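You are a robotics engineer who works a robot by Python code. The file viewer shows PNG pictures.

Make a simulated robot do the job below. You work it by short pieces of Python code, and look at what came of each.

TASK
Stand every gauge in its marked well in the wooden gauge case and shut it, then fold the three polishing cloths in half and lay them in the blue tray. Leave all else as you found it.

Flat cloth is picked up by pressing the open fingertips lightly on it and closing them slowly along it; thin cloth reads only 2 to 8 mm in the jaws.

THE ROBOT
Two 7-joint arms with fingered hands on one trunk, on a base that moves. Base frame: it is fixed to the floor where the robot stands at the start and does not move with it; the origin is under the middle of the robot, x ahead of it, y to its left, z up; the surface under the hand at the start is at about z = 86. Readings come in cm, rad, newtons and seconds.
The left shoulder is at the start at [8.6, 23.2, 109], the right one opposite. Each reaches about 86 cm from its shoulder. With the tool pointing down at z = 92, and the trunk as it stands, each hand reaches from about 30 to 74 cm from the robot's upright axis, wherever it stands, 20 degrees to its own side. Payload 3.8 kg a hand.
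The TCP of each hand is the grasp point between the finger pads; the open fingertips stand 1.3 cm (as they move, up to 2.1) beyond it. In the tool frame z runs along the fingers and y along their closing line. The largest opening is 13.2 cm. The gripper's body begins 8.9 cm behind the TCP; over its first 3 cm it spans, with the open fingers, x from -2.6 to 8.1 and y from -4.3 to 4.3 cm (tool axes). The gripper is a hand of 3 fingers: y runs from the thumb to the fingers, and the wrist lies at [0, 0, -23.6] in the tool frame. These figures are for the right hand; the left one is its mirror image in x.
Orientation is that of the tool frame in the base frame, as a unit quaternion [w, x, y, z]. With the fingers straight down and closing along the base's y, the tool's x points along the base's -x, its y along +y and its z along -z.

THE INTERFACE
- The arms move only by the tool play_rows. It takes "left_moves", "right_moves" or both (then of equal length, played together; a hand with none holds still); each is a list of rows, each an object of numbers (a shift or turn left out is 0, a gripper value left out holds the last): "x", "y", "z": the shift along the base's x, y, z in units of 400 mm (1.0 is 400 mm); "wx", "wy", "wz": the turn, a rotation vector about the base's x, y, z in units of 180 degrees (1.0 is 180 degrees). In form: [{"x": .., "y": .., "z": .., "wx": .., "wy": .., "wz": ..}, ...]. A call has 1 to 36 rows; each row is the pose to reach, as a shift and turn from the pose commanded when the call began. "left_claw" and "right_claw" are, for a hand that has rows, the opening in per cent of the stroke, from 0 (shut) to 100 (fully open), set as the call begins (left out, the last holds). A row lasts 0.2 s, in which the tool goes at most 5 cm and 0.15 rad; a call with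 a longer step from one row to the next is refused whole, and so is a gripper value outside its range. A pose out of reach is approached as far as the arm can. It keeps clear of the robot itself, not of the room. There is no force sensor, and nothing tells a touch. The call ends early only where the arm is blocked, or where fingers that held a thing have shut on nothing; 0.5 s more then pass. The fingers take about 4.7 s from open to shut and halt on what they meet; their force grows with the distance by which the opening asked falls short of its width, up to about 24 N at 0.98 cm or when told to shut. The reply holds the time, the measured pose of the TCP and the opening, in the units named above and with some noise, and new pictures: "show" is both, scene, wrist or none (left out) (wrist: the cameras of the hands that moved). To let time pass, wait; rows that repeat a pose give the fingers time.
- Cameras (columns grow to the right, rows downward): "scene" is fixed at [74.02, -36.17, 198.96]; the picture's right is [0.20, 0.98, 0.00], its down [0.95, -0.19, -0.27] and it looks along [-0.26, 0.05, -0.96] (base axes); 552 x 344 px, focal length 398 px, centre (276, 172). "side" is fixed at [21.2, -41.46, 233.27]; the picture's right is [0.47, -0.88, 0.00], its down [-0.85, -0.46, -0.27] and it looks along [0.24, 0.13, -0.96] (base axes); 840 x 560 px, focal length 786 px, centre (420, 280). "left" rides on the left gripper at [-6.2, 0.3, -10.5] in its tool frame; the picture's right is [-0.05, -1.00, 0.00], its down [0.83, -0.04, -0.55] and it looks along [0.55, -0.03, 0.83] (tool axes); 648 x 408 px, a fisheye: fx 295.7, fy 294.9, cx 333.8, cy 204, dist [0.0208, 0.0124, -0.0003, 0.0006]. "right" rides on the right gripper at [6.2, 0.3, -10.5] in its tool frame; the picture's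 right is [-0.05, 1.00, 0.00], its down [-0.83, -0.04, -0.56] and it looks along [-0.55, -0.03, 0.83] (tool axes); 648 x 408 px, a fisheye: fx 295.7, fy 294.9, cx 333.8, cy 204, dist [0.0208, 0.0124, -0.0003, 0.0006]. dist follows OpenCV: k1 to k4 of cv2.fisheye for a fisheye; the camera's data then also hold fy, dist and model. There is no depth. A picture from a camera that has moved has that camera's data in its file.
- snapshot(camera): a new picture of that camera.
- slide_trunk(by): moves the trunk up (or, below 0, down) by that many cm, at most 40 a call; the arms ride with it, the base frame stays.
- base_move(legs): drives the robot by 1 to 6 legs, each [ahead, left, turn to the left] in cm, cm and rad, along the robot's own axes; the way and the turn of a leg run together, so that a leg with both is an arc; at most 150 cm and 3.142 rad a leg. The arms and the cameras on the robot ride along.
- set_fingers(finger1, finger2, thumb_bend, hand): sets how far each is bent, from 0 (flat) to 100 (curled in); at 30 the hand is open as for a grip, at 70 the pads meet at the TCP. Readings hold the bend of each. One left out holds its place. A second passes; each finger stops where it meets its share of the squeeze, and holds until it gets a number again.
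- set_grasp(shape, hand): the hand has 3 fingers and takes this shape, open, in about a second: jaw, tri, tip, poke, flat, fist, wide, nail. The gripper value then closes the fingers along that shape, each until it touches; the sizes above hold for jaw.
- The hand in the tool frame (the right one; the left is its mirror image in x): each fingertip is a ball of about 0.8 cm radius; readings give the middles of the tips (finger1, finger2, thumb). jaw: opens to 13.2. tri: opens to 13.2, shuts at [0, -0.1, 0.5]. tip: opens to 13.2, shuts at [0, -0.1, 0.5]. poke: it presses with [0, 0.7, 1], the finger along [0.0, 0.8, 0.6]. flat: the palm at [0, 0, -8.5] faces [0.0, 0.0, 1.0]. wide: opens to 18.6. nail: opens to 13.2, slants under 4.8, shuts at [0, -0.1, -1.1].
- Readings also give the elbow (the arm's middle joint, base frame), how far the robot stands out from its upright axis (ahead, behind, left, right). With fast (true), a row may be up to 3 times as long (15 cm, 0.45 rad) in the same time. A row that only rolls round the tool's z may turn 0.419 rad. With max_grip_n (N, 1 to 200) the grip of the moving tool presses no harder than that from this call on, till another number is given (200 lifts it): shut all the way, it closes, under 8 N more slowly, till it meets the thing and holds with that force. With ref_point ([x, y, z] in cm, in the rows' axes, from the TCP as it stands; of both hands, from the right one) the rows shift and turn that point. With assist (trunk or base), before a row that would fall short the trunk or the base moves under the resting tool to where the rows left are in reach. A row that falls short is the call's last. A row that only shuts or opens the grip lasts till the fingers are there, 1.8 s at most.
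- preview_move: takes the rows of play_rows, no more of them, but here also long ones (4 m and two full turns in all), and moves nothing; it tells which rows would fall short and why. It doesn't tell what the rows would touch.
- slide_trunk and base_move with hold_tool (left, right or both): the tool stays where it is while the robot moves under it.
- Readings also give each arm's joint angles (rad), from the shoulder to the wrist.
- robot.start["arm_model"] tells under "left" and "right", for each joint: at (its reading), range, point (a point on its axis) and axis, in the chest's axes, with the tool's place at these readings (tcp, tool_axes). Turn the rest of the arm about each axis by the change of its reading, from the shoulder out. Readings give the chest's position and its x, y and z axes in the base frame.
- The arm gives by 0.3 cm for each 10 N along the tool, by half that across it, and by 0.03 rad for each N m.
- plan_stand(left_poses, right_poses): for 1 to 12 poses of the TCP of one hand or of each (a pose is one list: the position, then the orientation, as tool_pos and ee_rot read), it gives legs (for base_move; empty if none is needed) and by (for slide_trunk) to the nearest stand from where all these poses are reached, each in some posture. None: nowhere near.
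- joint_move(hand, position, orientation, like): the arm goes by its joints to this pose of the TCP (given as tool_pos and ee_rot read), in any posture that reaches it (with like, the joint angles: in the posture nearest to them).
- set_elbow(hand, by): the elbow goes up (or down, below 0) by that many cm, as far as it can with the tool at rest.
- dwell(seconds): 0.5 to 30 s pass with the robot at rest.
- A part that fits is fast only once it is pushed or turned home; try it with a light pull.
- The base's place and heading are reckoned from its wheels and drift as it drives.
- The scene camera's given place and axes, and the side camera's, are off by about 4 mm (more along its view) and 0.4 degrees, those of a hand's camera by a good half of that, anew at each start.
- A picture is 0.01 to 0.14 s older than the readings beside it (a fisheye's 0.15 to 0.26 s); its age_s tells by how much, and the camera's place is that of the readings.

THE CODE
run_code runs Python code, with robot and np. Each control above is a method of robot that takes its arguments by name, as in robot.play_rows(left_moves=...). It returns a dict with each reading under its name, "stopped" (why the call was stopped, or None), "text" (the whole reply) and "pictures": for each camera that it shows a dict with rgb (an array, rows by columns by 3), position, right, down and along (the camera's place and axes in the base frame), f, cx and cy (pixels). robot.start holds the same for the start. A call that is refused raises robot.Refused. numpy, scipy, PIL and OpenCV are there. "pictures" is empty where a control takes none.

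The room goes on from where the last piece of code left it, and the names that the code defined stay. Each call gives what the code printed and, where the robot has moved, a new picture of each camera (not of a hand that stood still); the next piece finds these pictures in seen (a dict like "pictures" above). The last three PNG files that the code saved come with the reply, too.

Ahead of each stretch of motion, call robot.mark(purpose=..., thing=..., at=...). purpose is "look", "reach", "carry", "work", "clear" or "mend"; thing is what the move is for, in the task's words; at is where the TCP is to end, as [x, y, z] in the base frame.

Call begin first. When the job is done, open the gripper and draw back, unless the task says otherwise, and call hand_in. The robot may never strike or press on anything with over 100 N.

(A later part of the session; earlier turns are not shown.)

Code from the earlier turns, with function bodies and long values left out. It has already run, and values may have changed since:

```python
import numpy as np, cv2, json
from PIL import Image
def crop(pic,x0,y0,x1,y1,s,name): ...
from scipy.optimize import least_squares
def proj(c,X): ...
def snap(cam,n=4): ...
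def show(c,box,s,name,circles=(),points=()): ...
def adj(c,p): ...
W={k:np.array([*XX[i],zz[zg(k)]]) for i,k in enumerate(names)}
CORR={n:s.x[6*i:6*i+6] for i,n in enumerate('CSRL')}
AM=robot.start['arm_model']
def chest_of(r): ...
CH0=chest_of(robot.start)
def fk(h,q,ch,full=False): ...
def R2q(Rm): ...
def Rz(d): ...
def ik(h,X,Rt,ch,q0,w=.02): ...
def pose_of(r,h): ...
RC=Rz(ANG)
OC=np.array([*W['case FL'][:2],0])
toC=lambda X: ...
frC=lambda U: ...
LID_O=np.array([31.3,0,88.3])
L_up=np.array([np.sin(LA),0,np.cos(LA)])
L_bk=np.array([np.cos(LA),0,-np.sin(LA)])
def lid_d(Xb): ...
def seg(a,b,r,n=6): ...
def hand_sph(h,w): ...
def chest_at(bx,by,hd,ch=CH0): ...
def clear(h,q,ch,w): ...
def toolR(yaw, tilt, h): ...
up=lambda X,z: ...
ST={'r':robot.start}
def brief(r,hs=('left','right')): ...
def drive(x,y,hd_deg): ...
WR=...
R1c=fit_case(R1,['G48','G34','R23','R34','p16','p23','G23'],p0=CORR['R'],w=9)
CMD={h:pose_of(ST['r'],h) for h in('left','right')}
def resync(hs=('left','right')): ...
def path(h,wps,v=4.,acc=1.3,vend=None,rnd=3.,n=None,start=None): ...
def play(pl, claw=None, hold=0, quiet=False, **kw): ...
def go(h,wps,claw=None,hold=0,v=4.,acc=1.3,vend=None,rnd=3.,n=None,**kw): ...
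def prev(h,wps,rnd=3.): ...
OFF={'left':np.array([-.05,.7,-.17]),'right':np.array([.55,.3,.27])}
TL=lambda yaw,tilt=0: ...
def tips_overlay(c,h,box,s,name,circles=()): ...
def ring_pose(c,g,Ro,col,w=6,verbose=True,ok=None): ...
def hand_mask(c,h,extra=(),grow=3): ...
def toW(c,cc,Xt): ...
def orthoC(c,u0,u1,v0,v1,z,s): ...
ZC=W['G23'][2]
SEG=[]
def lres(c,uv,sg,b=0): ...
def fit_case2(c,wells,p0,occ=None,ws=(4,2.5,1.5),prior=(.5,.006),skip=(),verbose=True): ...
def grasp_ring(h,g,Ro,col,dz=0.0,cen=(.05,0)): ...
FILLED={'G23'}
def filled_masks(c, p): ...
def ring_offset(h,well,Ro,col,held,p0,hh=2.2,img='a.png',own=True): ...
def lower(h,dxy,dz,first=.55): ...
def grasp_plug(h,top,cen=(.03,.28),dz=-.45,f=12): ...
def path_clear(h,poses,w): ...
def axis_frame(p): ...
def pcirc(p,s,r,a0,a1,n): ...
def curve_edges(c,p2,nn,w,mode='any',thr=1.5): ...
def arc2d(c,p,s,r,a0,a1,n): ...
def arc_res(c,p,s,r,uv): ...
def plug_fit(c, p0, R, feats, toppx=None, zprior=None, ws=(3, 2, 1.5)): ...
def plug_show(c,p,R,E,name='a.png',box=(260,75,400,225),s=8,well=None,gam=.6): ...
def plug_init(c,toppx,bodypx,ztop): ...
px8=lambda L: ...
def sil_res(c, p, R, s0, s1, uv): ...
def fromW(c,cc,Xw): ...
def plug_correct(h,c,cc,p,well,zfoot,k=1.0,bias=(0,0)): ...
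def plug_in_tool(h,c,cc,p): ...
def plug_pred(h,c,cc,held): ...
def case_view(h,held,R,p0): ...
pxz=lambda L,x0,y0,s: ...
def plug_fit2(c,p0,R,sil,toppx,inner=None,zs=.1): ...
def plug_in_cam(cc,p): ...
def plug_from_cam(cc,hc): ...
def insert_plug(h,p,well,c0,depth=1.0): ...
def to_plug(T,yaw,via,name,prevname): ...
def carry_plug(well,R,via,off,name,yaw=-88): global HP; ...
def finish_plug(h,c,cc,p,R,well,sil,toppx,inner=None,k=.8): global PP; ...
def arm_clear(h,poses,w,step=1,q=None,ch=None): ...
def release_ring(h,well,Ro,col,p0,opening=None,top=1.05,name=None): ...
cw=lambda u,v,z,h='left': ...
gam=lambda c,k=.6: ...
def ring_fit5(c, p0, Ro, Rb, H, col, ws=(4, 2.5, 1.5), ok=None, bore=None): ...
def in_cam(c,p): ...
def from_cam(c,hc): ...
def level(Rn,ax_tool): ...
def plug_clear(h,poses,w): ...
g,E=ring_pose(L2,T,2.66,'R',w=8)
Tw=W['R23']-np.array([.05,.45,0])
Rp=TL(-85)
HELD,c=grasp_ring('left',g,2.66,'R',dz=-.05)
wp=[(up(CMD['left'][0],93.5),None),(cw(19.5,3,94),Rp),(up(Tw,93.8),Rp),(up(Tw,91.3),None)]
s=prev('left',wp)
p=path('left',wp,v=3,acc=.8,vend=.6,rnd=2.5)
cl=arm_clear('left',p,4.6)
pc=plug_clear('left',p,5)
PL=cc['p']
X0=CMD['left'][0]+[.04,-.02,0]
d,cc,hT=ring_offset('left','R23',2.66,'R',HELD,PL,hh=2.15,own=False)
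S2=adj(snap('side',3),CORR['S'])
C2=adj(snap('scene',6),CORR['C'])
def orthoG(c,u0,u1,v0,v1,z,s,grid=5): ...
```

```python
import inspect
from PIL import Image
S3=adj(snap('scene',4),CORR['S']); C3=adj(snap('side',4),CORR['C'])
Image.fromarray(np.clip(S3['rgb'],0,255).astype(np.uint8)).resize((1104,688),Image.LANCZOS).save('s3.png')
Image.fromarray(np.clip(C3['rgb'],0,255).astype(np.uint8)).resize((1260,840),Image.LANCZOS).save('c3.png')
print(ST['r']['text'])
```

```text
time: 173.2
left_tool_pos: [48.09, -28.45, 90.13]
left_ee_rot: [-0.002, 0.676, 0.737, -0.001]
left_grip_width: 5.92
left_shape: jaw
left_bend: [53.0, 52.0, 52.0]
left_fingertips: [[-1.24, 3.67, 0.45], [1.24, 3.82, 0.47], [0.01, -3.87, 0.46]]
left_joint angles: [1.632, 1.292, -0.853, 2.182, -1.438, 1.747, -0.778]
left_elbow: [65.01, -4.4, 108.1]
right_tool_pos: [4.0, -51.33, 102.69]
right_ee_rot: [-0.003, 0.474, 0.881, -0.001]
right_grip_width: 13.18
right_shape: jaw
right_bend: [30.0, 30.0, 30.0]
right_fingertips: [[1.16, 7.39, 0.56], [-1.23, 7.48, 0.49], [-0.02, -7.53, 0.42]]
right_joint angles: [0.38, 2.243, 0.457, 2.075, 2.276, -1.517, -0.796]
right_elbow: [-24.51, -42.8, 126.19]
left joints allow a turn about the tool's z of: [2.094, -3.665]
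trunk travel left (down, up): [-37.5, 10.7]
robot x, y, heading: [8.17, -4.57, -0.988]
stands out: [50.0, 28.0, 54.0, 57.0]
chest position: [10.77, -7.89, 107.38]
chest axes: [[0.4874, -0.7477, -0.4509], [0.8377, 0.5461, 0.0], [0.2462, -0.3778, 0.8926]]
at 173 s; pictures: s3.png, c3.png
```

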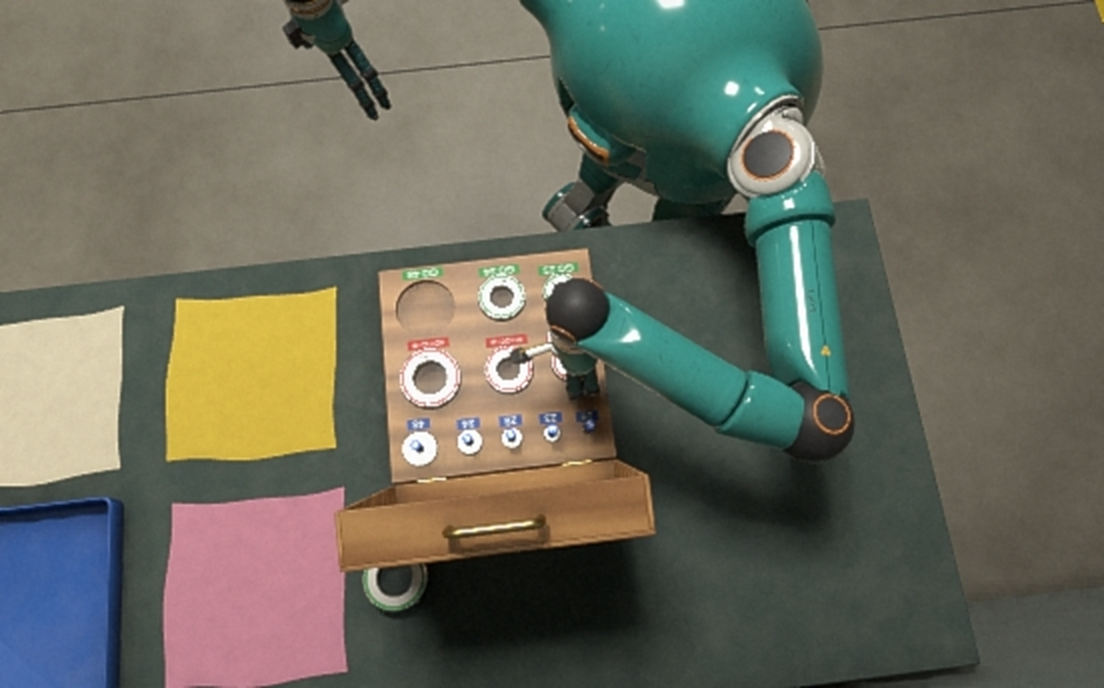

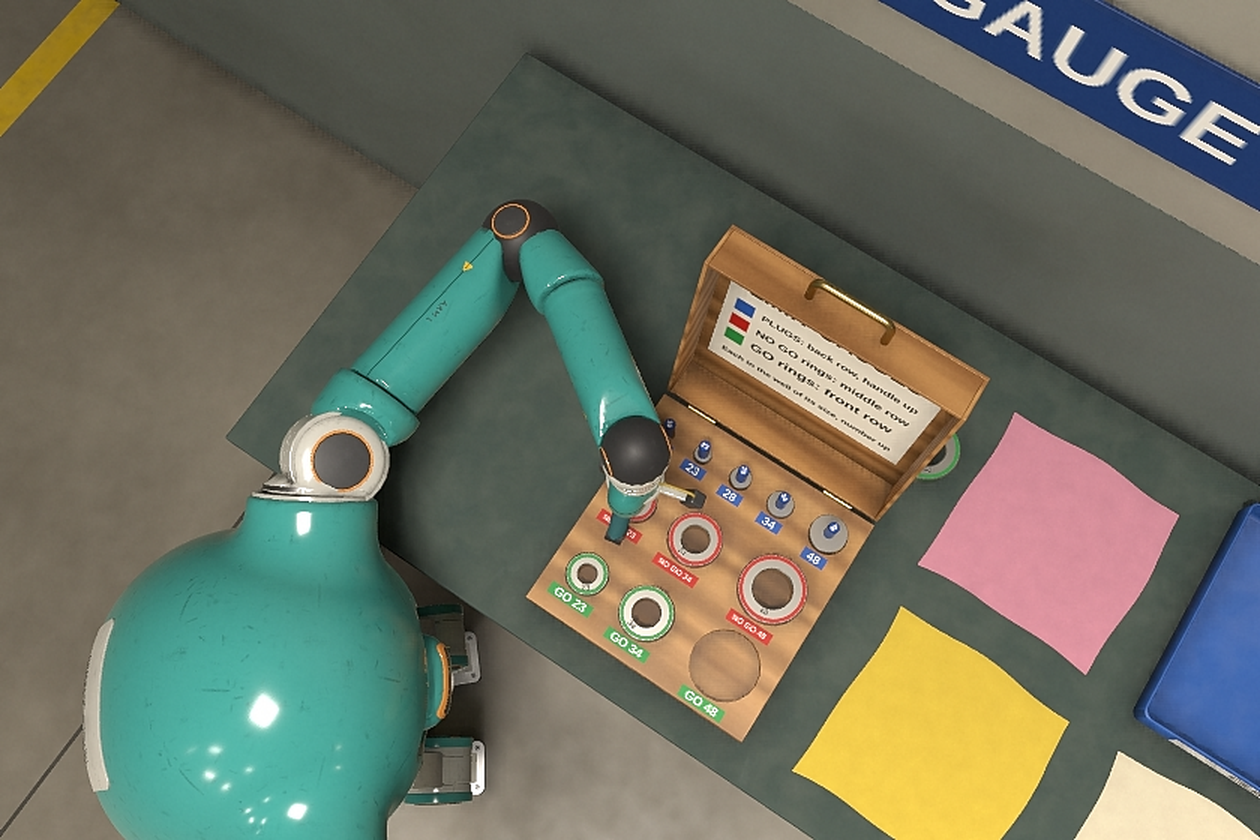

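```python
print(RC, OC, CH0, LID_O, L_up, L_bk)
ANGd=np.degrees(np.arctan2(frC([1,0,0])[1]-frC([0,0,0])[1],frC([1,0,0])[0]-frC([0,0,0])[0])); print(ANGd)
def RCs(R): return Rz(ANGd)@R   # case-frame rotation -> base
def camR_(az,tilt,h):
    # camera toward azimuth az (case frame), wrist leaning toward the camera by tilt
    return toolR(ANGd+az+(180 if h=='right' else 0),-tilt,h)
def stand(bu,bv,hd,dz=0):
    b=frC([bu,bv,0]); c=chest_at(b[0],b[1],hd+ANGd); return (c[0]+[0,0,dz],c[1])
def body_d(h,q,ch,w=3):
    X,Rt,J=fk(h,q,ch,True); S=hand_sph(h,w); Pp=np.c_[S[:,:3]@Rt.T+X,S[:,3]]
    A=np.r_[np.array(seg(J[3],J[5],3.8,10)),Pp]
    return float((np.linalg.norm(A[:,:3]-(ch[0]+[0,0,1]),axis=1)-19-A[:,3]).min())
def margin(h,q):
    lo,hi=np.array(AM[h]['range']).T; return float(np.minimum(q-lo,hi-q).min())
gR=np.array(W['rG48']); print(gR,toC(gR))
for tilt in (8,10,12):
  for az in (-40,-50,-60,-70,-80):
    Rt=camR_(az,tilt,'right'); S=hand_sph('right',10.5)
    d=lid_d(S[:,:3]@Rt.T+gR)-S[:,3]; ch=stand(-25,-48,45)
    q,e=ik('right',gR,Rt,ch,np.array([2.3,1.0,-1.5,1.7,1.9,-1.5,0])); c=clear('right',q,ch,10.5)
    print(tilt,az,'hand %.1f (sph %d) arm %.1f e %.2f'%(d.min(),d.argmin(),c[1],e),np.round(q,2).tolist(),np.round(toC(c[3][3])).tolist())
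```

```text
[[ 1.    0.08  0.  ]
 [-0.08  1.   -0.  ]
 [-0.    0.    1.  ]] [ 31.32 -21.82   0.  ] (array([  4.17,  -0.  , 107.2 ]), array([[ 0.89,  0.  ,  0.45],
       [ 0.  ,  1.  ,  0.  ],
       [-0.45,  0.  ,  0.89]])) [31.3  0.  88.3] [0.18 0.   0.98] [ 0.98  0.   -0.18]
-4.83489776691854
[ 72.17 -57.19  87.58] [ 43.68 -31.81  87.58]
8 -40 hand 0.8 (sph 44) arm 1.7 e 0.00 [1.89, 1.33, -1.4, 1.22, 1.88, -1.49, -2.93] [30.0, -59.0, 112.0]
8 -50 hand 1.1 (sph 44) arm 1.6 e 0.00 [1.9, 1.35, -1.41, 1.25, 1.88, -1.45, -2.74] [30.0, -60.0, 112.0]
8 -60 hand 1.5 (sph 44) arm 1.4 e 0.00 [1.91, 1.37, -1.44, 1.29, 1.88, -1.42, -2.56] [30.0, -60.0, 113.0]
8 -70 hand 0.6 (sph 13) arm 1.2 e 0.00 [1.92, 1.39, -1.45, 1.32, 1.87, -1.39, -2.36] [30.0, -61.0, 113.0]
8 -80 hand -0.3 (sph 13) arm 1.0 e 0.00 [1.93, 1.41, -1.47, 1.36, 1.86, -1.36, -2.17] [30.0, -61.0, 113.0]
10 -40 hand 1.1 (sph 44) arm 2.5 e 0.00 [1.87, 1.34, -1.38, 1.2, 1.91, -1.49, -2.95] [30.0, -59.0, 112.0]
10 -50 hand 1.4 (sph 44) arm 2.4 e 0.00 [1.88, 1.36, -1.39, 1.24, 1.91, -1.45, -2.77] [30.0, -60.0, 112.0]
10 -60 hand 1.7 (sph 44) arm 2.2 e 0.00 [1.89, 1.39, -1.42, 1.28, 1.91, -1.4, -2.58] [30.0, -61.0, 112.0]
10 -70 hand 0.7 (sph 10) arm 2.0 e 0.00 [1.9, 1.41, -1.43, 1.33, 1.89, -1.37, -2.38] [30.0, -61.0, 113.0]
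10 -80 hand -0.3 (sph 13) arm 1.7 e 0.00 [1.92, 1.43, -1.46, 1.37, 1.87, -1.33, -2.18] [30.0, -62.0, 113.0]
12 -40 hand 1.5 (sph 44) arm 3.3 e 0.00 [1.85, 1.34, -1.35, 1.17, 1.93, -1.5, -2.98] [30.0, -59.0, 111.0]
12 -50 hand 1.7 (sph 44) arm 3.2 e 0.00 [1.87, 1.37, -1.4, 1.23, 1.94, -1.44, -2.79] [30.0, -60.0, 112.0]
12 -60 hand 1.7 (sph 10) arm 3.0 e 0.00 [1.87, 1.4, -1.4, 1.28, 1.93, -1.39, -2.6] [30.0, -61.0, 112.0]
12 -70 hand 0.6 (sph 10) arm 2.8 e 0.00 [1.88, 1.42, -1.42, 1.33, 1.91, -1.35, -2.4] [30.0, -62.0, 113.0]
12 -80 hand -0.2 (sph 10) arm 2.5 e 0.00 [1.9, 1.45, -1.45, 1.38, 1.89, -1.3, -2.2] [30.0, -62.0, 113.0]
at 173 s; pictures: none, as the robot has not moved
```

```python
HG=np.array([31.3,88.3]); HB=np.array([40.5,121.65])-HG
def handle(a,v=-15.6,HB_=None):  # lid angle a (100.4 = open, 0 = shut) -> case-frame bar position
    t=np.radians(100.4-a); hb=HB if HB_ is None else HB_
    return np.array([HG[0]+hb[0]*np.cos(t)-hb[1]*np.sin(t),v,HG[1]+hb[0]*np.sin(t)+hb[1]*np.cos(t)])
print(handle(100.4),handle(50),handle(0))
def lidR(pitch,side,under=True,h='right'):
    th=np.radians(pitch); z=np.array([np.sin(th),0,-np.cos(th)]); y=np.array([np.cos(th),0,np.sin(th)])*(-1 if under else 1)
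    s=np.radians(side); z=z*np.cos(s)+np.array([0,1,0])*np.sin(s); x=np.cross(y,z)
    return RCs(np.stack([x,y,z],1))
qU=np.array([1.87,1.4,-1.4,1.28,-1.2,1.39,0.54])
res=[]
for bu in (-25,-28,-31):
  for bv in (-36,-42,-48,-54):
    for hd in (30,45,60):
      ch=stand(bu,bv,hd); o=[]
      q,e=ik('right',gR,camR_(-55,12,'right'),ch,qU); c=clear('right',q,ch,10); J=c[3]; reach=np.linalg.norm(J[5]-J[1])
      s='%d %d %d ring e%.1f arm%.1f r%.0f'%(bu,bv,hd,e,c[1],reach)
      q,e=ik('right',W['G48']+[0,0,1.5],camR_(-60,12,'right'),ch,q); s+=' | well e%.1f b%.0f m%.2f'%(e,body_d('right',q,ch),margin('right',q))
      for a,p,sd in ((100.4,30,20),(50,40,10),(0,45,5)):
          Rt=lidR(p,sd); q,e=ik('right',frC(handle(a,-16.5))+Rt[:,2],Rt,ch,q); J=fk('right',q,ch,True)[2]
          s+=' | a%d e%.1f r%.0f b%.0f m%.2f'%(a,e,np.linalg.norm(J[5]-J[1]),body_d('right',q,ch),margin('right',q))
      print(s)
```

```text
[ 40.5  -15.6  121.65] [ 11.47 -15.6  116.65] [ -3.16 -15.6   91.33]
-25 -36 30 ring e0.0 arm3.1 r55 | well e0.0 b7 m0.09 | a100 e0.0 r55 b26 m0.45 | a50 e0.0 r40 b11 m0.14 | a0 e0.0 r36 b-7 m0.02
-25 -36 45 ring e0.0 arm3.1 r50 | well e2.6 b9 m0.02 | a100 e0.0 r50 b30 m0.02 | a50 e0.0 r36 b11 m0.02 | a0 e1.7 r34 b-6 m0.02
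-25 -36 60 ring e0.0 arm3.1 r47 | well e4.3 b11 m0.02 | a100 e0.0 r50 b31 m0.19 | a50 e0.0 r36 b12 m0.02 | a0 e12.7 r25 b3 m0.02
-25 -42 30 ring e0.0 arm3.1 r57 | well e0.0 b9 m0.28 | a100 e0.0 r58 b23 m0.42 | a50 e0.0 r45 b13 m0.15 | a0 e0.0 r41 b-2 m0.18
-25 -42 45 ring e0.0 arm3.1 r51 | well e0.0 b9 m0.05 | a100 e0.0 r53 b29 m0.37 | a50 e0.0 r40 b13 m0.08 | a0 e0.0 r38 b-2 m0.02
-25 -42 60 ring e0.0 arm3.1 r48 | well e2.9 b12 m0.02 | a100 e0.0 r49 b32 m0.02 | a50 e0.0 r36 b14 m0.02 | a0 e1.4 r35 b-1 m0.02
-25 -48 30 ring e0.0 arm3.1 r59 | well e0.0 b12 m0.49 | a100 e0.0 r62 b18 m0.38 | a50 e0.0 r50 b14 m0.15 | a0 e0.0 r47 b1 m0.29
-25 -48 45 ring e0.0 arm3.1 r54 | well e0.0 b12 m0.24 | a100 e0.0 r56 b27 m0.41 | a50 e0.0 r45 b16 m0.09 | a0 e0.0 r43 b3 m0.16
-25 -48 60 ring e0.0 arm3.1 r50 | well e0.0 b12 m0.02 | a100 e0.0 r52 b31 m0.16 | a50 e0.0 r40 b17 m0.02 | a0 e0.0 r39 b3 m0.02
-25 -54 30 ring e0.0 arm3.0 r62 | well e0.0 b15 m0.73 | a100 e2.3 r62 b14 m0.16 | a50 e0.0 r55 b13 m0.13 | a0 e0.0 r53 b2 m0.21
-25 -54 45 ring e0.0 arm3.1 r56 | well e0.0 b15 m0.46 | a100 e0.0 r60 b23 m0.42 | a50 e0.0 r50 b17 m0.16 | a0 e0.0 r49 b6 m0.21
-25 -54 60 ring e0.0 arm3.1 r52 | well e0.0 b15 m0.21 | a100 e0.0 r55 b29 m0.32 | a50 e0.0 r45 b20 m0.02 | a0 e0.0 r44 b8 m0.12
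-28 -36 30 ring e0.0 arm3.1 r57 | well e0.0 b10 m0.15 | a100 e0.0 r57 b26 m0.45 | a50 e0.0 r40 b13 m0.15 | a0 e0.0 r35 b-6 m0.04
-28 -36 45 ring e0.0 arm3.1 r53 | well e1.4 b11 m0.02 | a100 e0.0 r52 b29 m0.02 | a50 e0.0 r36 b13 m0.02 | a0 e1.4 r32 b-6 m0.02
-28 -36 60 ring e0.0 arm3.1 r50 | well e3.1 b14 m0.02 | a100 e0.0 r51 b31 m0.23 | a50 e0.0 r36 b14 m0.02 | a0 e10.9 r25 b3 m0.02
-28 -42 30 ring e0.0 arm3.1 r59 | well e0.0 b12 m0.33 | a100 e0.0 r60 b22 m0.42 | a50 e0.0 r45 b15 m0.17 | a0 e0.0 r41 b-1 m0.21
-28 -42 45 ring e0.0 arm3.1 r54 | well e0.0 b12 m0.10 | a100 e0.0 r55 b29 m0.40 | a50 e0.0 r40 b16 m0.08 | a0 e0.0 r37 b-1 m0.02
-28 -42 60 ring e0.0 arm3.1 r51 | well e0.1 b12 m0.02 | a100 e0.0 r54 b30 m0.31 | a50 e0.5 r39 b16 m0.02 | a0 e11.7 r25 b4 m0.02
-28 -48 30 ring e0.0 arm3.0 r62 | well e0.0 b14 m0.54 | a100 e0.8 r62 b16 m0.16 | a50 e0.0 r50 b15 m0.23 | a0 e0.0 r46 b2 m0.26
-28 -48 45 ring e0.0 arm3.1 r56 | well e0.0 b14 m0.29 | a100 e0.0 r58 b26 m0.45 | a50 e0.0 r45 b18 m0.14 | a0 e0.0 r42 b4 m0.19
-28 -48 60 ring e0.0 arm3.1 r52 | well e0.0 b15 m0.06 | a100 e0.0 r54 b31 m0.28 | a50 e0.0 r40 b19 m0.02 | a0 e0.0 r37 b4 m0.02
-28 -54 30 ring e1.7 arm2.9 r62 | well e0.0 b17 m0.74 | a100 e3.4 r62 b15 m0.16 | a50 e0.0 r56 b14 m0.21 | a0 e0.0 r52 b4 m0.28
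-28 -54 45 ring e0.0 arm3.1 r59 | well e0.0 b18 m0.50 | a100 e0.0 r62 b21 m0.38 | a50 e0.0 r50 b19 m0.21 | a0 e0.0 r48 b7 m0.25
-28 -54 60 ring e0.0 arm3.1 r55 | well e0.0 b18 m0.25 | a100 e0.0 r57 b29 m0.35 | a50 e0.0 r45 b21 m0.02 | a0 e0.0 r43 b9 m0.10
-31 -36 30 ring e0.0 arm2.8 r60 | well e0.0 b13 m0.22 | a100 e0.0 r59 b25 m0.47 | a50 e0.0 r41 b15 m0.15 | a0 e0.0 r34 b-5 m0.11
-31 -36 45 ring e0.0 arm3.1 r56 | well e0.1 b13 m0.02 | a100 e0.0 r54 b29 m0.02 | a50 e0.0 r36 b15 m0.02 | a0 e1.0 r31 b-5 m0.02
-31 -36 60 ring e0.0 arm3.0 r53 | well e2.9 b16 m0.02 | a100 e0.0 r53 b27 m0.02 | a50 e0.0 r35 b16 m0.02 | a0 e9.1 r25 b3 m0.02
-31 -42 30 ring e0.0 arm2.5 r62 | well e0.0 b14 m0.40 | a100 e0.0 r62 b20 m0.34 | a50 e0.0 r46 b16 m0.19 | a0 e0.0 r40 b-0 m0.26
-31 -42 45 ring e0.0 arm3.1 r57 | well e0.0 b15 m0.16 | a100 e0.0 r57 b28 m0.44 | a50 e0.0 r41 b17 m0.10 | a0 e0.0 r35 b-0 m0.05
-31 -42 60 ring e0.0 arm3.1 r54 | well e0.5 b16 m0.02 | a100 e0.0 r53 b32 m0.02 | a50 e0.0 r36 b18 m0.02 | a0 e1.0 r32 b1 m0.02
-31 -48 30 ring e1.5 arm2.6 r62 | well e0.0 b17 m0.60 | a100 e2.1 r62 b17 m0.16 | a50 e0.0 r51 b16 m0.14 | a0 e0.0 r46 b3 m0.30
-31 -48 45 ring e0.0 arm3.1 r59 | well e0.0 b17 m0.34 | a100 e0.0 r60 b25 m0.45 | a50 e0.0 r46 b19 m0.16 | a0 e0.0 r41 b5 m0.20
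-31 -48 60 ring e0.0 arm3.1 r55 | well e0.0 b17 m0.11 | a100 e0.0 r56 b31 m0.31 | a50 e0.0 r40 b21 m0.02 | a0 e0.0 r36 b5 m0.02
-31 -54 30 ring e3.3 arm3.4 r62 | well e0.0 b19 m0.74 | a100 e4.6 r62 b16 m0.15 | a50 e0.0 r56 b14 m0.21 | a0 e0.0 r52 b5 m0.34
-31 -54 45 ring e0.0 arm3.1 r62 | well e0.0 b20 m0.55 | a100 e0.9 r62 b20 m0.16 | a50 e0.0 r51 b20 m0.21 | a0 e0.0 r47 b9 m0.23
-31 -54 60 ring e0.0 arm3.1 r57 | well e0.0 b20 m0.30 | a100 e0.0 r59 b29 m0.41 | a50 e0.0 r45 b23 m0.02 | a0 e0.0 r42 b10 m0.07
at 173 s; pictures: none, as the robot has not moved
```

```python
def rob(X,r=None):
    bx,by,bh=(r or ST['r'])['robot x, y, heading']; return Rz(np.degrees(bh))@np.array(X,float)+[bx,by,0]
def robR(R,r=None):
    return Rz(np.degrees((r or ST['r'])['robot x, y, heading'][2]))@R
resync()
X0,R0=CMD['left']
Lpark=(rob([27,39,104]),robR(toolR(70,0,'left')))
wpsL=[(X0+[0,0,7.5],None),Lpark]
pL=path('left',wpsL,rnd=3.)
print(len(pL),arm_clear('left',pL,6.,2),np.round(ST['qpred'],2)); print(plug_clear('left',pL,6.))
print(prev('left',wpsL))
# right arm posture change
chN=chest_of(ST['r']); q0=np.array(ST['r']['right_joint angles'])
for P in ([36.8,-29.4,102.7],[36,-36,104],[35,-42,104]):
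    Rt=robR(toolR(180-55-50,-12,'right')); X=rob(P)
    q1,e=ik('right',X,Rt,chN,qU); tr=[]
    for t in np.linspace(0,1,11):
        x,_,J=fk('right',q0+(q1-q0)*t,chN,True); tr.append(np.round(toC(x)).astype(int).tolist())
    print(np.round(q1,2),e,tr,np.round(toC(J[3])))
```

```text
18 [(9.0, 9.4), (10.0, 10.1), (9.6, 11.7), (9.9, 13.4), (8.3, 14.7), (8.8, 15.7), (11.8, 17.1), (15.0, 19.1), (16.2, 20.7)] [ 1.76  2.34 -0.81  2.3  -0.88  1.73  0.19]
[3.7, 3.9, 5.0, 5.1, 5.4, 6.4, 7.9, 9.0, 9.0, 9.0, 9.0, 9.0, 9.0, 9.0, 9.0, 9.0, 9.0, 9.0]
every row is in reach
[ 2.11  1.91 -1.16  2.19 -0.97  1.6   1.1 ] 3.153251211931681e-05 [[-25, -32, 103], [-20, -41, 106], [-16, -47, 112], [-12, -48, 120], [-10, -45, 127], [-9, -39, 130], [-8, -31, 128], [-10, -26, 122], [-13, -24, 114], [-18, -26, 107], [-25, -32, 103]] [-58. -29. 118.]
[ 2.07  2.06 -1.16  2.08 -0.95  1.68  0.87] 2.666669513692533e-05 [[-25, -32, 103], [-20, -41, 106], [-16, -47, 113], [-13, -49, 122], [-11, -46, 129], [-10, -40, 131], [-10, -34, 129], [-12, -30, 123], [-16, -29, 115], [-23, -31, 108], [-31, -35, 104]] [-61. -26. 118.]
[ 2.04  2.16 -1.19  1.97 -0.97  1.73  0.65] 2.4001383053001806e-05 [[-25, -32, 103], [-20, -41, 106], [-16, -48, 114], [-14, -50, 123], [-12, -48, 130], [-12, -43, 132], [-12, -38, 130], [-15, -34, 124], [-19, -34, 116], [-27, -35, 108], [-36, -38, 104]] [-63. -23. 118.]
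at 173 s; pictures: scene, side
```

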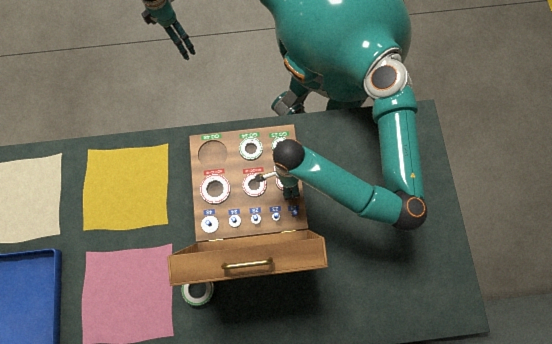

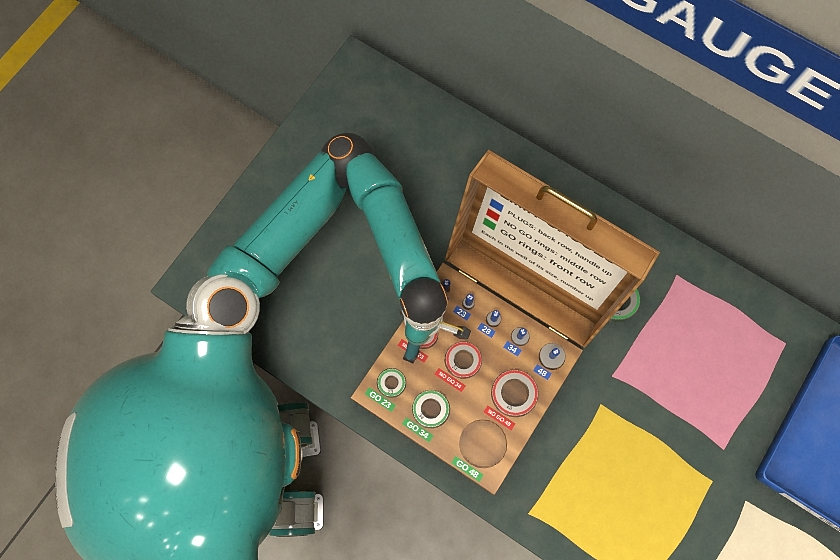

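```python
Lpark=(rob([30,39,104]),robR(toolR(60,0,'left')))
robot.mark(purpose='clear',thing='NO GO 23 ring gauge',at=[float(a) for a in Lpark[0]])
go('left',[(X0+[0,0,7.5],None),Lpark],claw=6.0,v=4.3)
X=rob([38,-38,105]); Rt=robR(toolR(180-55-50,-12,'right')); q1,e=ik('right',X,Rt,chest_of(ST['r']),qU); print(np.round(q1,2),e)
robot.mark(purpose='reach',thing='GO 48 ring gauge',at=[float(a) for a in X])
try:
    r=robot.joint_move(hand='right',position=[float(a) for a in X],orientation=[float(a) for a in R2q(Rt)],like=[float(a) for a in q1]); ST['r']=r; resync(); brief(r); print(r['text'][:300])
except robot.Refused as ex: print('refused',ex)
```

```text
t=176.7 stop=None base=[8.17, -4.57, -0.988] chest=[10.76, -7.88, 107.38]
 left pos [57.22, -8.14, 104.02] w 5.95 q [1.73, 2.24, -0.79, 2.23, -0.93, 1.75, 0.08] elb [55.2, 20.8, 120.61]
  err [-0.02  0.01  0.02] [ 0.12 -0.23  0.16] tips [[-1.21, 3.76, 0.55], [1.2, 3.79, 0.53], [0.01, -3.87, 0.46]]
[ 2.08  2.01 -1.16  1.96 -0.98  1.73  0.8 ] 2.318872570451405e-05
t=182.5 stop=None base=[8.17, -4.57, -0.988] chest=[10.77, -7.89, 107.38]
 left pos [57.28, -8.15, 103.98] w 5.95 q [1.73, 2.24, -0.79, 2.23, -0.93, 1.75, 0.08] elb [55.29, 20.81, 120.6]
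 right pos [-2.69, -57.22, 104.98] w 13.20 q [2.0, 2.02, -1.09, 1.96, -0.97, 1.72, 0.79] elb [-30.9, -43.2, 118.11]
time: 182.5
left_tool_pos: [57.28, -8.15, 103.98]
left_ee_rot: [0.003, -0.03, 1.0, 0.002]
left_grip_width: 5.95
left_shape: jaw
left_bend: [52.0, 52.0, 52.0]
left_fingertips: [[-1.21, 3.76, 0.55], [1.2, 3.79, 0.53], [0.01, -3.87, 0.46]]
left_joint angles: [1.728, 2.236, -0.792, 2.229, -0.934, 1.752,
at 182 s; pictures: scene, right, left, side
```

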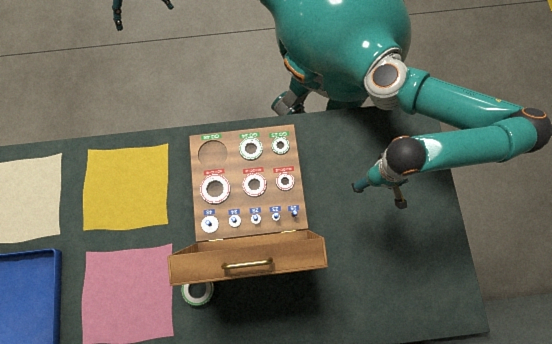

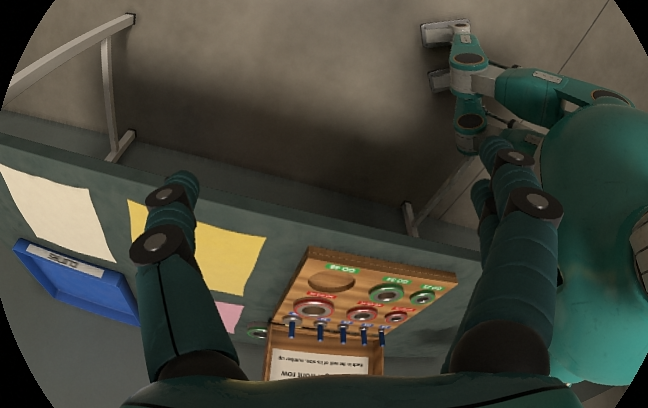

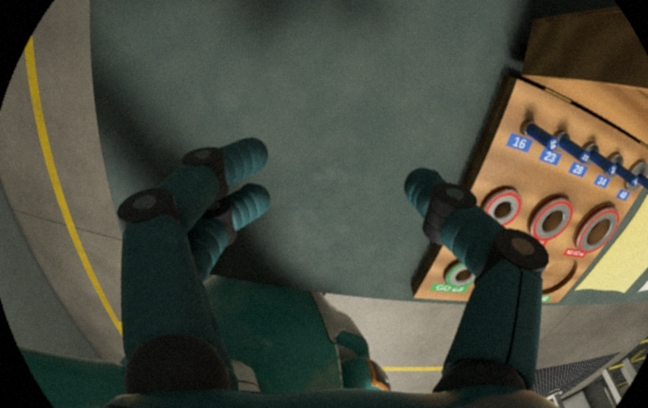

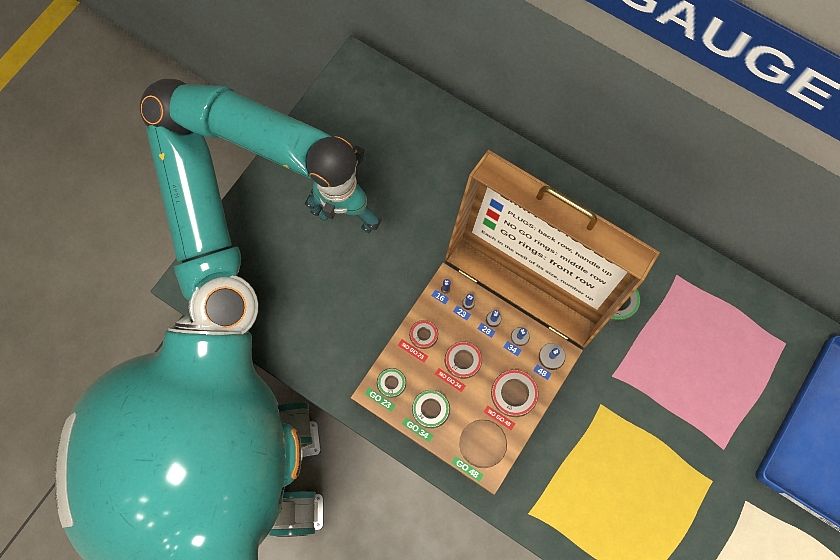

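```python
R2=snap('right',4); S4=adj(snap('scene',6),CORR['S']); C4=adj(snap('side',6),CORR['C']); R2r=dict(ST['r'])
b=frC([-25.5,-53,0])-np.array([.3,.35,0]); leg=drive(b[0],b[1],50+ANGd); print(b,leg)
# swept check
bx,by,bh=ST['r']['robot x, y, heading']; mins=[]
pts_=[]
for h in ('left','right'):
    X,Rt,J=fk(h,np.array(ST['r'][h+'_joint angles']),chest_of(ST['r']),True); S=hand_sph(h,ST['r'][h+'_grip_width'])
    pts_+=list(np.c_[S[:,:3]@Rt.T+X,S[:,3]])+list(np.array(seg(J[3],J[5],3.8,8)+seg(J[1],J[3],4.8,6)))
pts_=np.array(pts_); P0=(pts_[:,:3]-[bx,by,0])@Rz(np.degrees(bh)); p=np.array([bx,by,0.]); th=bh
for i in range(50):
    th+=leg[2]/100; p=p+Rz(np.degrees(th))@np.array([leg[0],leg[1],0])/50; th+=leg[2]/100
    if i%5==4: print(np.round(toC(p)[:2]),round(np.degrees(th)-ANGd),round(float((lid_d(P0@Rz(np.degrees(th)).T+p)-pts_[:,3]).min()),1))
```

```text
[  1.14 -72.83   0.  ] [-0.21307282684961293, -78.5445020329718, 1.776279740967115]
[-30.  10.] -42 19.9
[-35.   4.] -31 26.2
[-38.  -3.] -21 32.2
[-41. -11.] -11 37.9
[-41. -19.] -1 40.6
[-41. -27.] 9 35.3
[-39. -34.] 19 29.7
[-36. -41.] 30 24.0
[-31. -48.] 40 18.1
[-26. -53.] 50 12.3
at 182 s; pictures: none, as the robot has not moved
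```

```python
robot.mark(purpose='reach',thing='GO 48 ring gauge',at=[float(a) for a in frC([28,-48.3,105])])
r=robot.base_move(legs=[leg]); ST['r']=r; resync(); brief(r); print(r['text'][:200])
```

```text
t=190.0 stop=None base=[1.02, -74.53, 0.795] chest=[3.58, -71.72, 107.38]
 left pos [-6.06, -26.25, 103.97] w 5.95 q [1.73, 2.24, -0.79, 2.23, -0.93, 1.75, 0.08] elb [-33.9, -34.41, 120.58]
 right pos [54.63, -74.37, 105.02] w 13.20 q [2.0, 2.01, -1.09, 1.95, -0.97, 1.73, 0.8] elb [47.11, -104.79, 118.1]
time: 190.0
left_tool_pos: [-6.06, -26.25, 103.97]
left_ee_rot: [0.0, 0.797, -0.604, -0.003]
left_grip_width: 5.95
left_shape: jaw
left_bend: [52.0, 52.0, 52.0]
left_fingertips: [[-1.21, 3.76, 0.55],
at 190 s; pictures: scene, right, left, side
```

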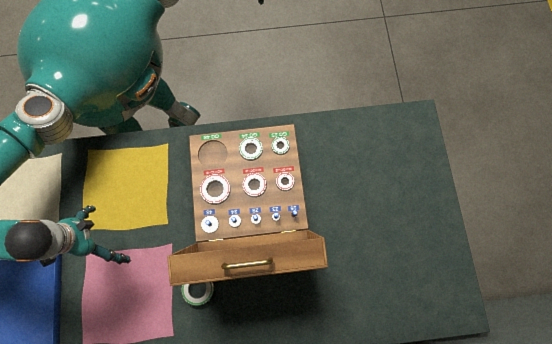

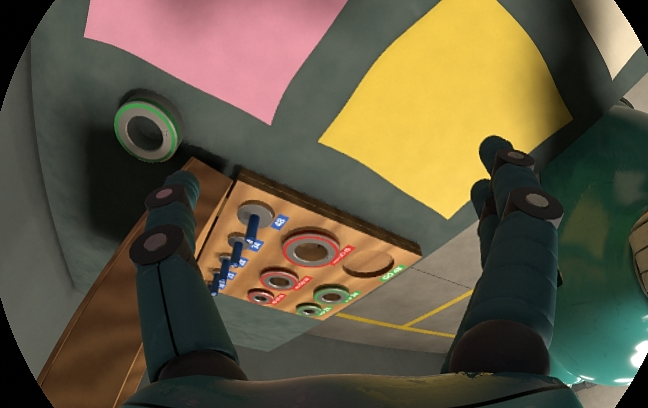

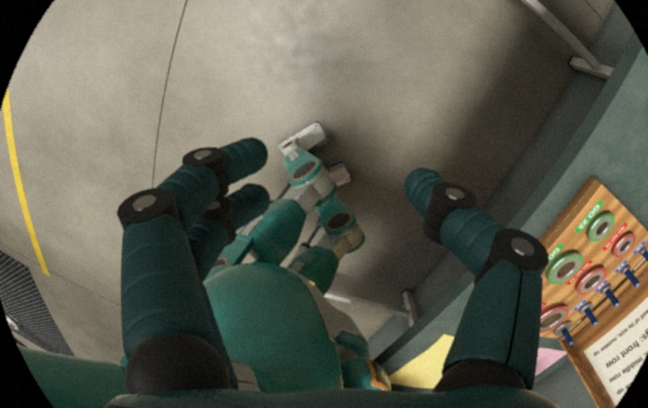

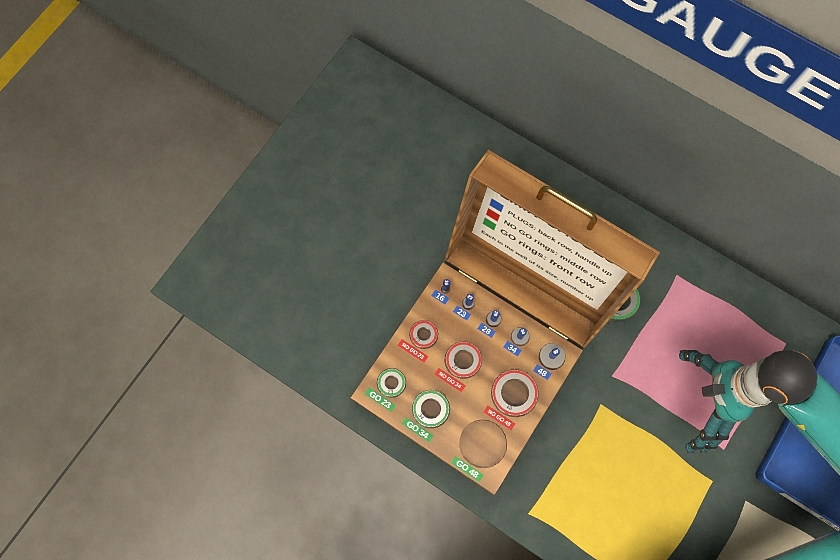

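```python
R3=snap('right',5); R3r=dict(ST['r'])
print(np.round(CORR['R'],4), [ (s[3]) for s in SEG][:30], len(SEG))
names=['G23','G34','G48','N23','N34','N48']; print(list(W.keys()),FILLED)
c0=adj(R3,np.r_[0,0,0,0,0,0])
pp=[frC([u,v,85.45]) for u,v in [(0.6,-38.2),(25,-39.3),(24.1,-63.3),(-0.3,-62.2),(30.6,-38.5),(55,-39.1),(54.6,-63.1),(30.2,-62.5),(0,-69.9),(24.4,-69.8)]]
show(c0,(0,0,648,408),2,'a.png',points=[proj(c0,np.array(pp))],circles=[(gR+[0,0,.4],4.28,(0,255,0)),(W['G48'],WR['G48'],(255,0,0)),(W['N48']+[0,0,1.3],4.28,(255,0,0)),(W['G34']+[0,0,1.],WR['G34'],(255,0,0))])
```

```text
[ 0.1  -0.04  0.29  0.01 -0.    0.  ] ['G230', 'G231', 'G232', 'G233', 'R230', 'R231', 'R232', 'R233', 'G340', 'G341', 'G342', 'G343', 'R340', 'R341', 'R342', 'R343', 'G480', 'G481', 'G482', 'G483', 'R480', 'R481', 'R482', 'R483', 'p160', 'p161', 'p162', 'p163', 'p230', 'p231'] 47
['G23', 'G34', 'G48', 'R23', 'R34', 'R48', 'b23', 'b28', 'b34', 'b48', 'case BL', 'case BR', 'case FL', 'case FR', 'handle L', 'handle R', 'lid rim L', 'lid rim R', 'lid top L', 'lid top R', 'p16', 'p16top', 'p23', 'p23top', 'p28', 'p28top', 'p34', 'p34top', 'p48', 'p48top', 'rG23', 'rG34', 'rG48', 'rR23', 'rR34', 'rR48', 'table BL', 'table FL', 'yel'] {'p48', 'R23', 'p28', 'R34', 'p34', 'G23', 'G34', 'p23', 'p16', 'R48'}
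Traceback (most recent call last):
  File "code87", line 7, in <module>
    show(c0,(0,0,648,408),2,'a.png',points=[proj(c0,np.array(pp))],circles=[(gR+[0,0,.4],4.28,(0,255,0)),(W['G48'],WR['G48'],(255,0,0)),(W['N48']+[0,0,1.3],4.28,(255,0,0)),(W['G34']+[0,0,1.],WR['G34'],(255,0,0))])
                                                                                                                                         ~^^^^^^^
KeyError: 'N48'
at 190 s; pictures: none, as the robot has not moved
```

```python
show(c0,(0,0,648,408),2,'a.png',points=[proj(c0,np.array(pp))],circles=[(gR+[0,0,.4],4.28,(0,255,0)),(W['G48'],WR['G48'],(255,0,0)),(W['R48']+[0,0,1.3],4.28,(255,0,0)),(W['G34']+[0,0,1.],WR['G34'],(255,0,0))])
print([(s[3]) for s in SEG][30:])
crop(R3,100,80,200,180,8,'b.png')
```

```text
['p232', 'p233', 'p280', 'p281', 'p282', 'p283', 'p340', 'p341', 'p342', 'p343', 'p480', 'p481', 'p482', 'p483', 'eL', 'eF', 'eR']
at 190 s; pictures: a.png, b.png
```

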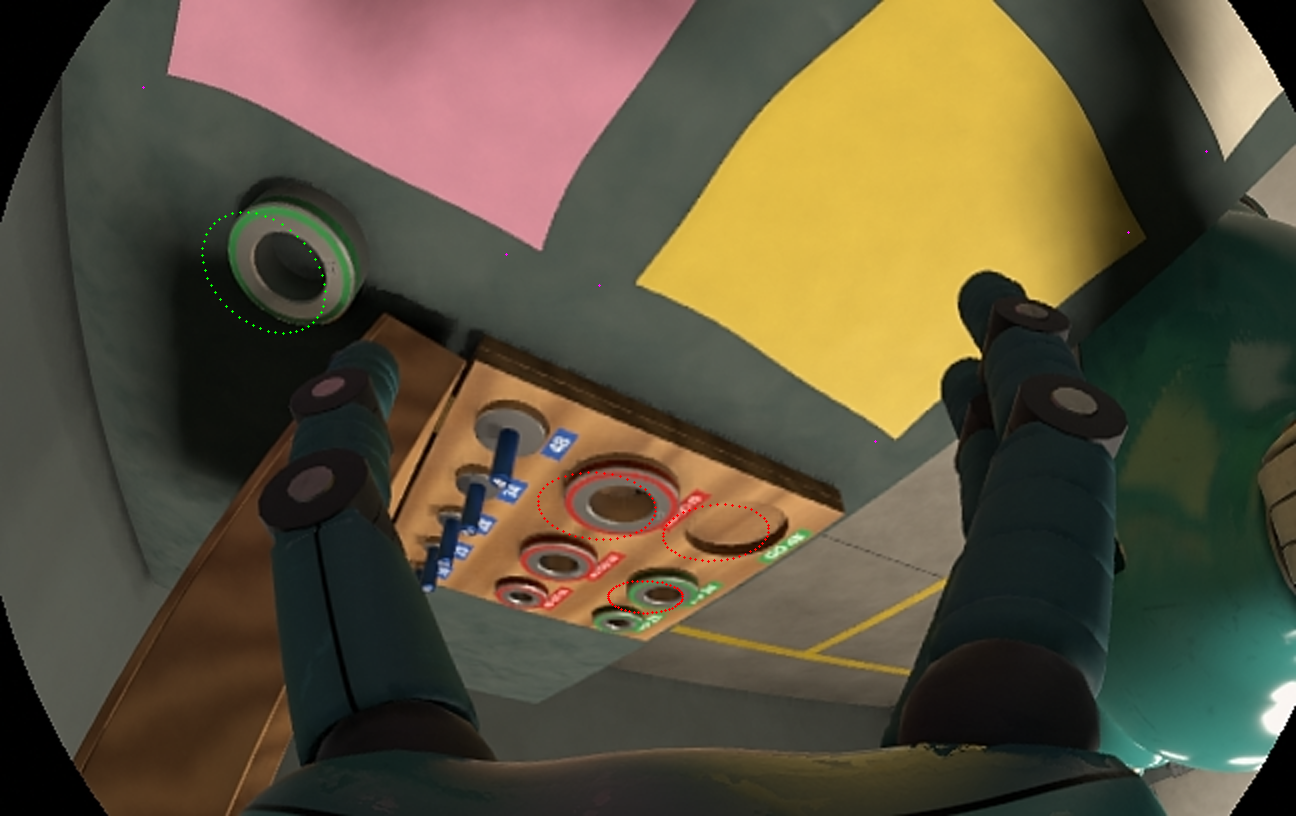

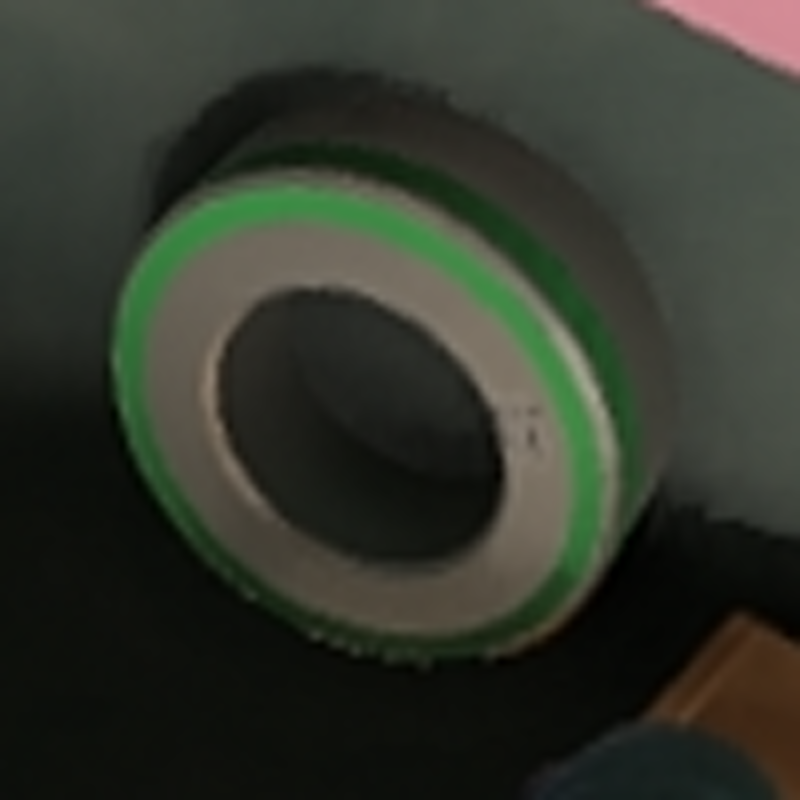

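```python
P3=np.array([pp[5],pp[4],pp[1],pp[0],pp[3],pp[8],gR+[0,0,.35],W['R48']+[0,0,1.25],W['G34']+[0,0,1.0],W['R34']+[0,0,1.0],W['case FR'],W['case BR']])
U2=(np.array([(168,74),(542,251),(636,284),(895,439),(1146,237),(1225,161),(294,264),(620,502),(662,594),(559,564),(843,513),(474,360)])+.5)/2-.5
print(W['case FR'],W['case BR'])
s=least_squares(lambda p:np.r_[(proj(adj(R3,p),P3)-U2).ravel(),p[3:]/.01],np.zeros(6),loss='soft_l1'); print(s.x[:3],np.degrees(s.x[3:]),np.round(s.fun,1))
pR=s.x.copy()
M,occ=hand_mask(R3,'right',filled_masks(R3,pR))
cc=fit_case2(R3,['G48'],pR,occ)
g,E=ring_pose(adj(R3,pR),gR+[0,0,.4],4.28,'G',w=4)
X,Rt=pose_of(ST['r'],'right'); print('TCP off',toW(R3,adj(R3,pR),X)-X,toW(R3,cc,X)-X)
show(adj(R3,pR),(0,0,648,408),2,'a.png',points=[proj(adj(R3,pR),np.array(pp))]+E,circles=[(W['G48'],WR['G48'],(255,0,0)),(W['R48']+[0,0,1.3],4.28,(255,0,0)),(W['G34']+[0,0,1.],WR['G34'],(255,0,0))])
S5=adj(snap('scene',4),CORR['S']); C5=adj(snap('side',4),CORR['C'])
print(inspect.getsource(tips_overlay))
```

```text
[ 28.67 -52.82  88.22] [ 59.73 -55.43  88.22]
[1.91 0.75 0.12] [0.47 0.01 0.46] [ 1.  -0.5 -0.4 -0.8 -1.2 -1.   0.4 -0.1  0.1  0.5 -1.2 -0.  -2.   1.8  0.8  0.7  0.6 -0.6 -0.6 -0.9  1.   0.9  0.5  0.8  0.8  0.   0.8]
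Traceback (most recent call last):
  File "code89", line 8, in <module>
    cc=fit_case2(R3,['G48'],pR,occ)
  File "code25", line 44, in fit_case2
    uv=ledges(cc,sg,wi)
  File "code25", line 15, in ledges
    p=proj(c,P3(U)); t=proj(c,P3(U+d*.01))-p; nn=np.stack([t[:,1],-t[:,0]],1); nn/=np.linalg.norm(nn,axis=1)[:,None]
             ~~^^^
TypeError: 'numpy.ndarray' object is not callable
at 190 s; pictures: none, as the robot has not moved
```

```python
def P3(U,dz=0): U=np.atleast_2d(U); return frC(np.c_[U,np.full(len(U),ZC+dz)])
cc=fit_case2(R3,['G48'],pR,occ)
g,E=ring_pose(adj(R3,pR),gR+[0,0,.4],4.28,'G',w=4)
X,Rt=pose_of(ST['r'],'right'); print('TCP off',toW(R3,adj(R3,pR),X)-X,toW(R3,cc,X)-X)
show(adj(R3,pR),(0,0,648,408),2,'a.png',points=[proj(adj(R3,pR),np.array(pp))]+E,circles=[(W['G48'],WR['G48'],(255,0,0)),(W['R48']+[0,0,1.3],4.28,(255,0,0)),(W['G34']+[0,0,1.],WR['G34'],(255,0,0))])
S5=adj(snap('scene',4),CORR['S']); C5=adj(snap('side',4),CORR['C'])
```

```text
case fit d [2.04 0.9  0.16] deg [0.29 0.23 0.6 ] b [-0.044, 0.004] n 310/313 rms 0.21
ring [ 72.34 -56.97  87.9 ] dr -0.034 n 180/180 rms 0.20
TCP off [1.85 0.8  0.18] [1.93 0.9  0.21]
at 190 s; pictures: a.png
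```

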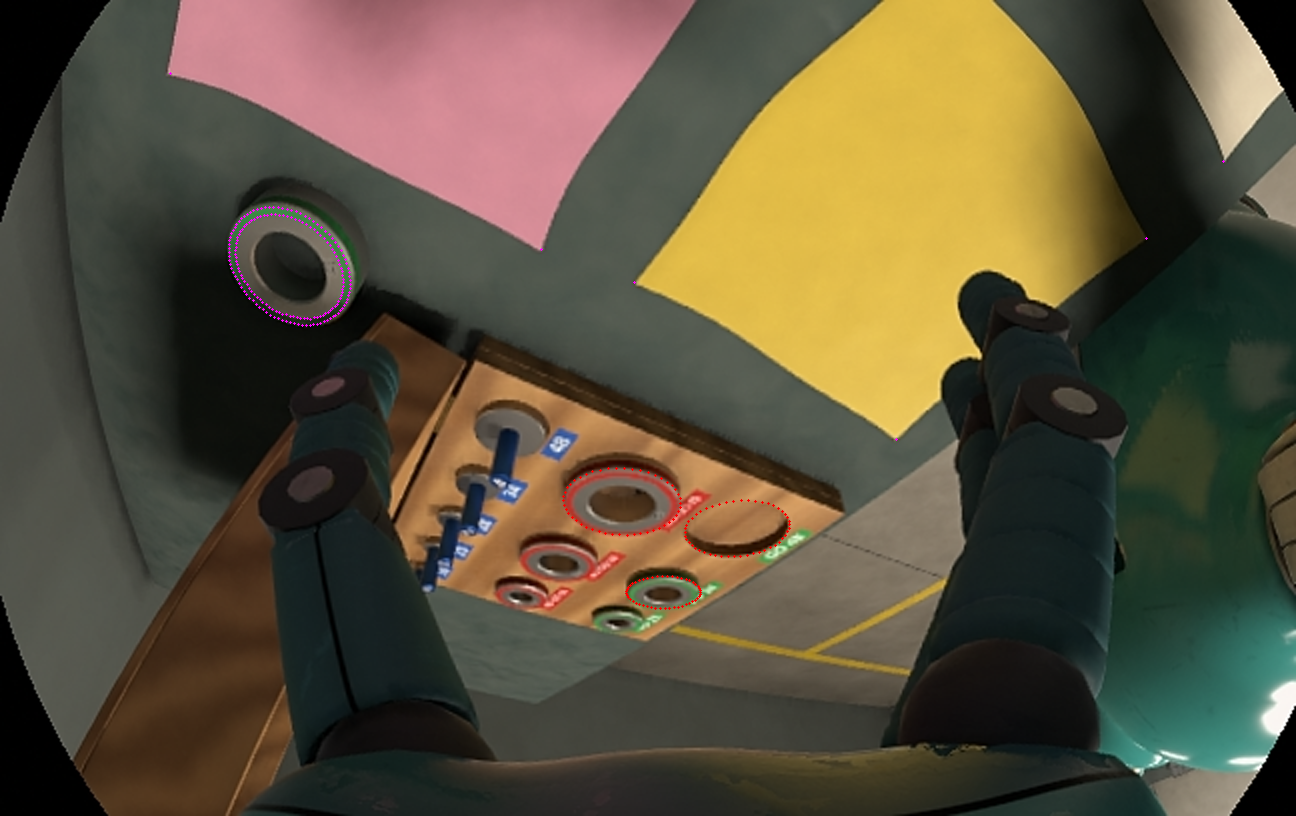

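```python
OFF['right']=np.array([1.9,.87,.2]); OFF['left']=np.array([1.35,.9,-.1])
gW=np.array([72.28,-57.05,87.93]); gT=gW-OFF['right']; Rg=camR_(-55,12,'right')
out=RCs(np.eye(3))@np.array([np.cos(np.radians(-65)),np.sin(np.radians(-65)),0])
pre=gT+out*2.2+[0,0,4.6]
wps=[(gT+out*6.5+[0,0,10],Rg),(pre,None)]
pA=path('right',wps); print(len(pA),arm_clear('right',pA,11.,1),np.round(ST['qpred'],2))
pB=path('right',[(gT+[0,0,2],None),(gT,None)],start=(pre,Rg),v=1.); print(arm_clear('right',pB,10.,1,q=ST['qpred']))
print(prev('right',wps+[(gT,None)]))
Rw=camR_(-55,12,'right'); hov=W['G48']-OFF['right']+[0,0,3.4]
wpsC=[(gT+out*1.2+[0,0,2.5],None),(cw(44,-40.5,93.5,'right'),None),(cw(27,-41,95,'right'),None),(cw(8.5,-29,95,'right'),Rw),(hov,None)]
pC=path('right',wpsC,start=(gT,Rg),v=3.); print(len(pC),arm_clear('right',pC,8.5,1,q=ST['qpred']),np.round(ST['qpred'],2))
print([round(float(lid_d(X+OFF['right'])-4.3),1) for X,_ in pC])
print(prev('right',wps+[(gT,None)]+wpsC))
```

```text
10 [(12.9, 19.8), (11.6, 18.1), (9.8, 15.9), (8.3, 13.7), (7.2, 11.5), (5.2, 9.7), (4.5, 8.4), (3.1, 6.2), (2.4, 5.0), (2.1, 4.5)] [ 1.85  1.41 -1.24  1.19 -1.26  1.55  0.49]
[(1.9, 4.1), (1.7, 3.6), (1.6, 3.2), (1.6, 3.0), (1.7, 2.9), (1.8, 3.0)]
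every row is in reach
21 [(1.9, 3.3), (1.9, 4.3), (2.9, 6.3), (5.0, 8.6), (6.3, 9.9), (6.3, 9.6), (6.2, 9.7), (5.6, 9.8), (5.7, 10.1), (5.8, 11.0), (5.5, 11.5), (5.7, 11.7), (6.9, 12.4), (8.8, 13.5), (11.1, 15.1), (13.5, 16.2), (15.9, 16.7), (18.1, 16.6), (19.1, 15.6), (19.7, 14.8), (19.9, 14.4)] [ 2.03  1.06 -1.25  2.12 -1.42  1.37  1.79]
[2.3, 2.6, 3.6, 5.3, 6.0, 5.3, 5.2, 5.3, 5.4, 6.2, 6.9, 7.4, 8.5, 10.2, 12.1, 14.4, 16.7, 18.9, 20.0, 20.6, 20.8]
every row is in reach
at 190 s; pictures: scene, side
```

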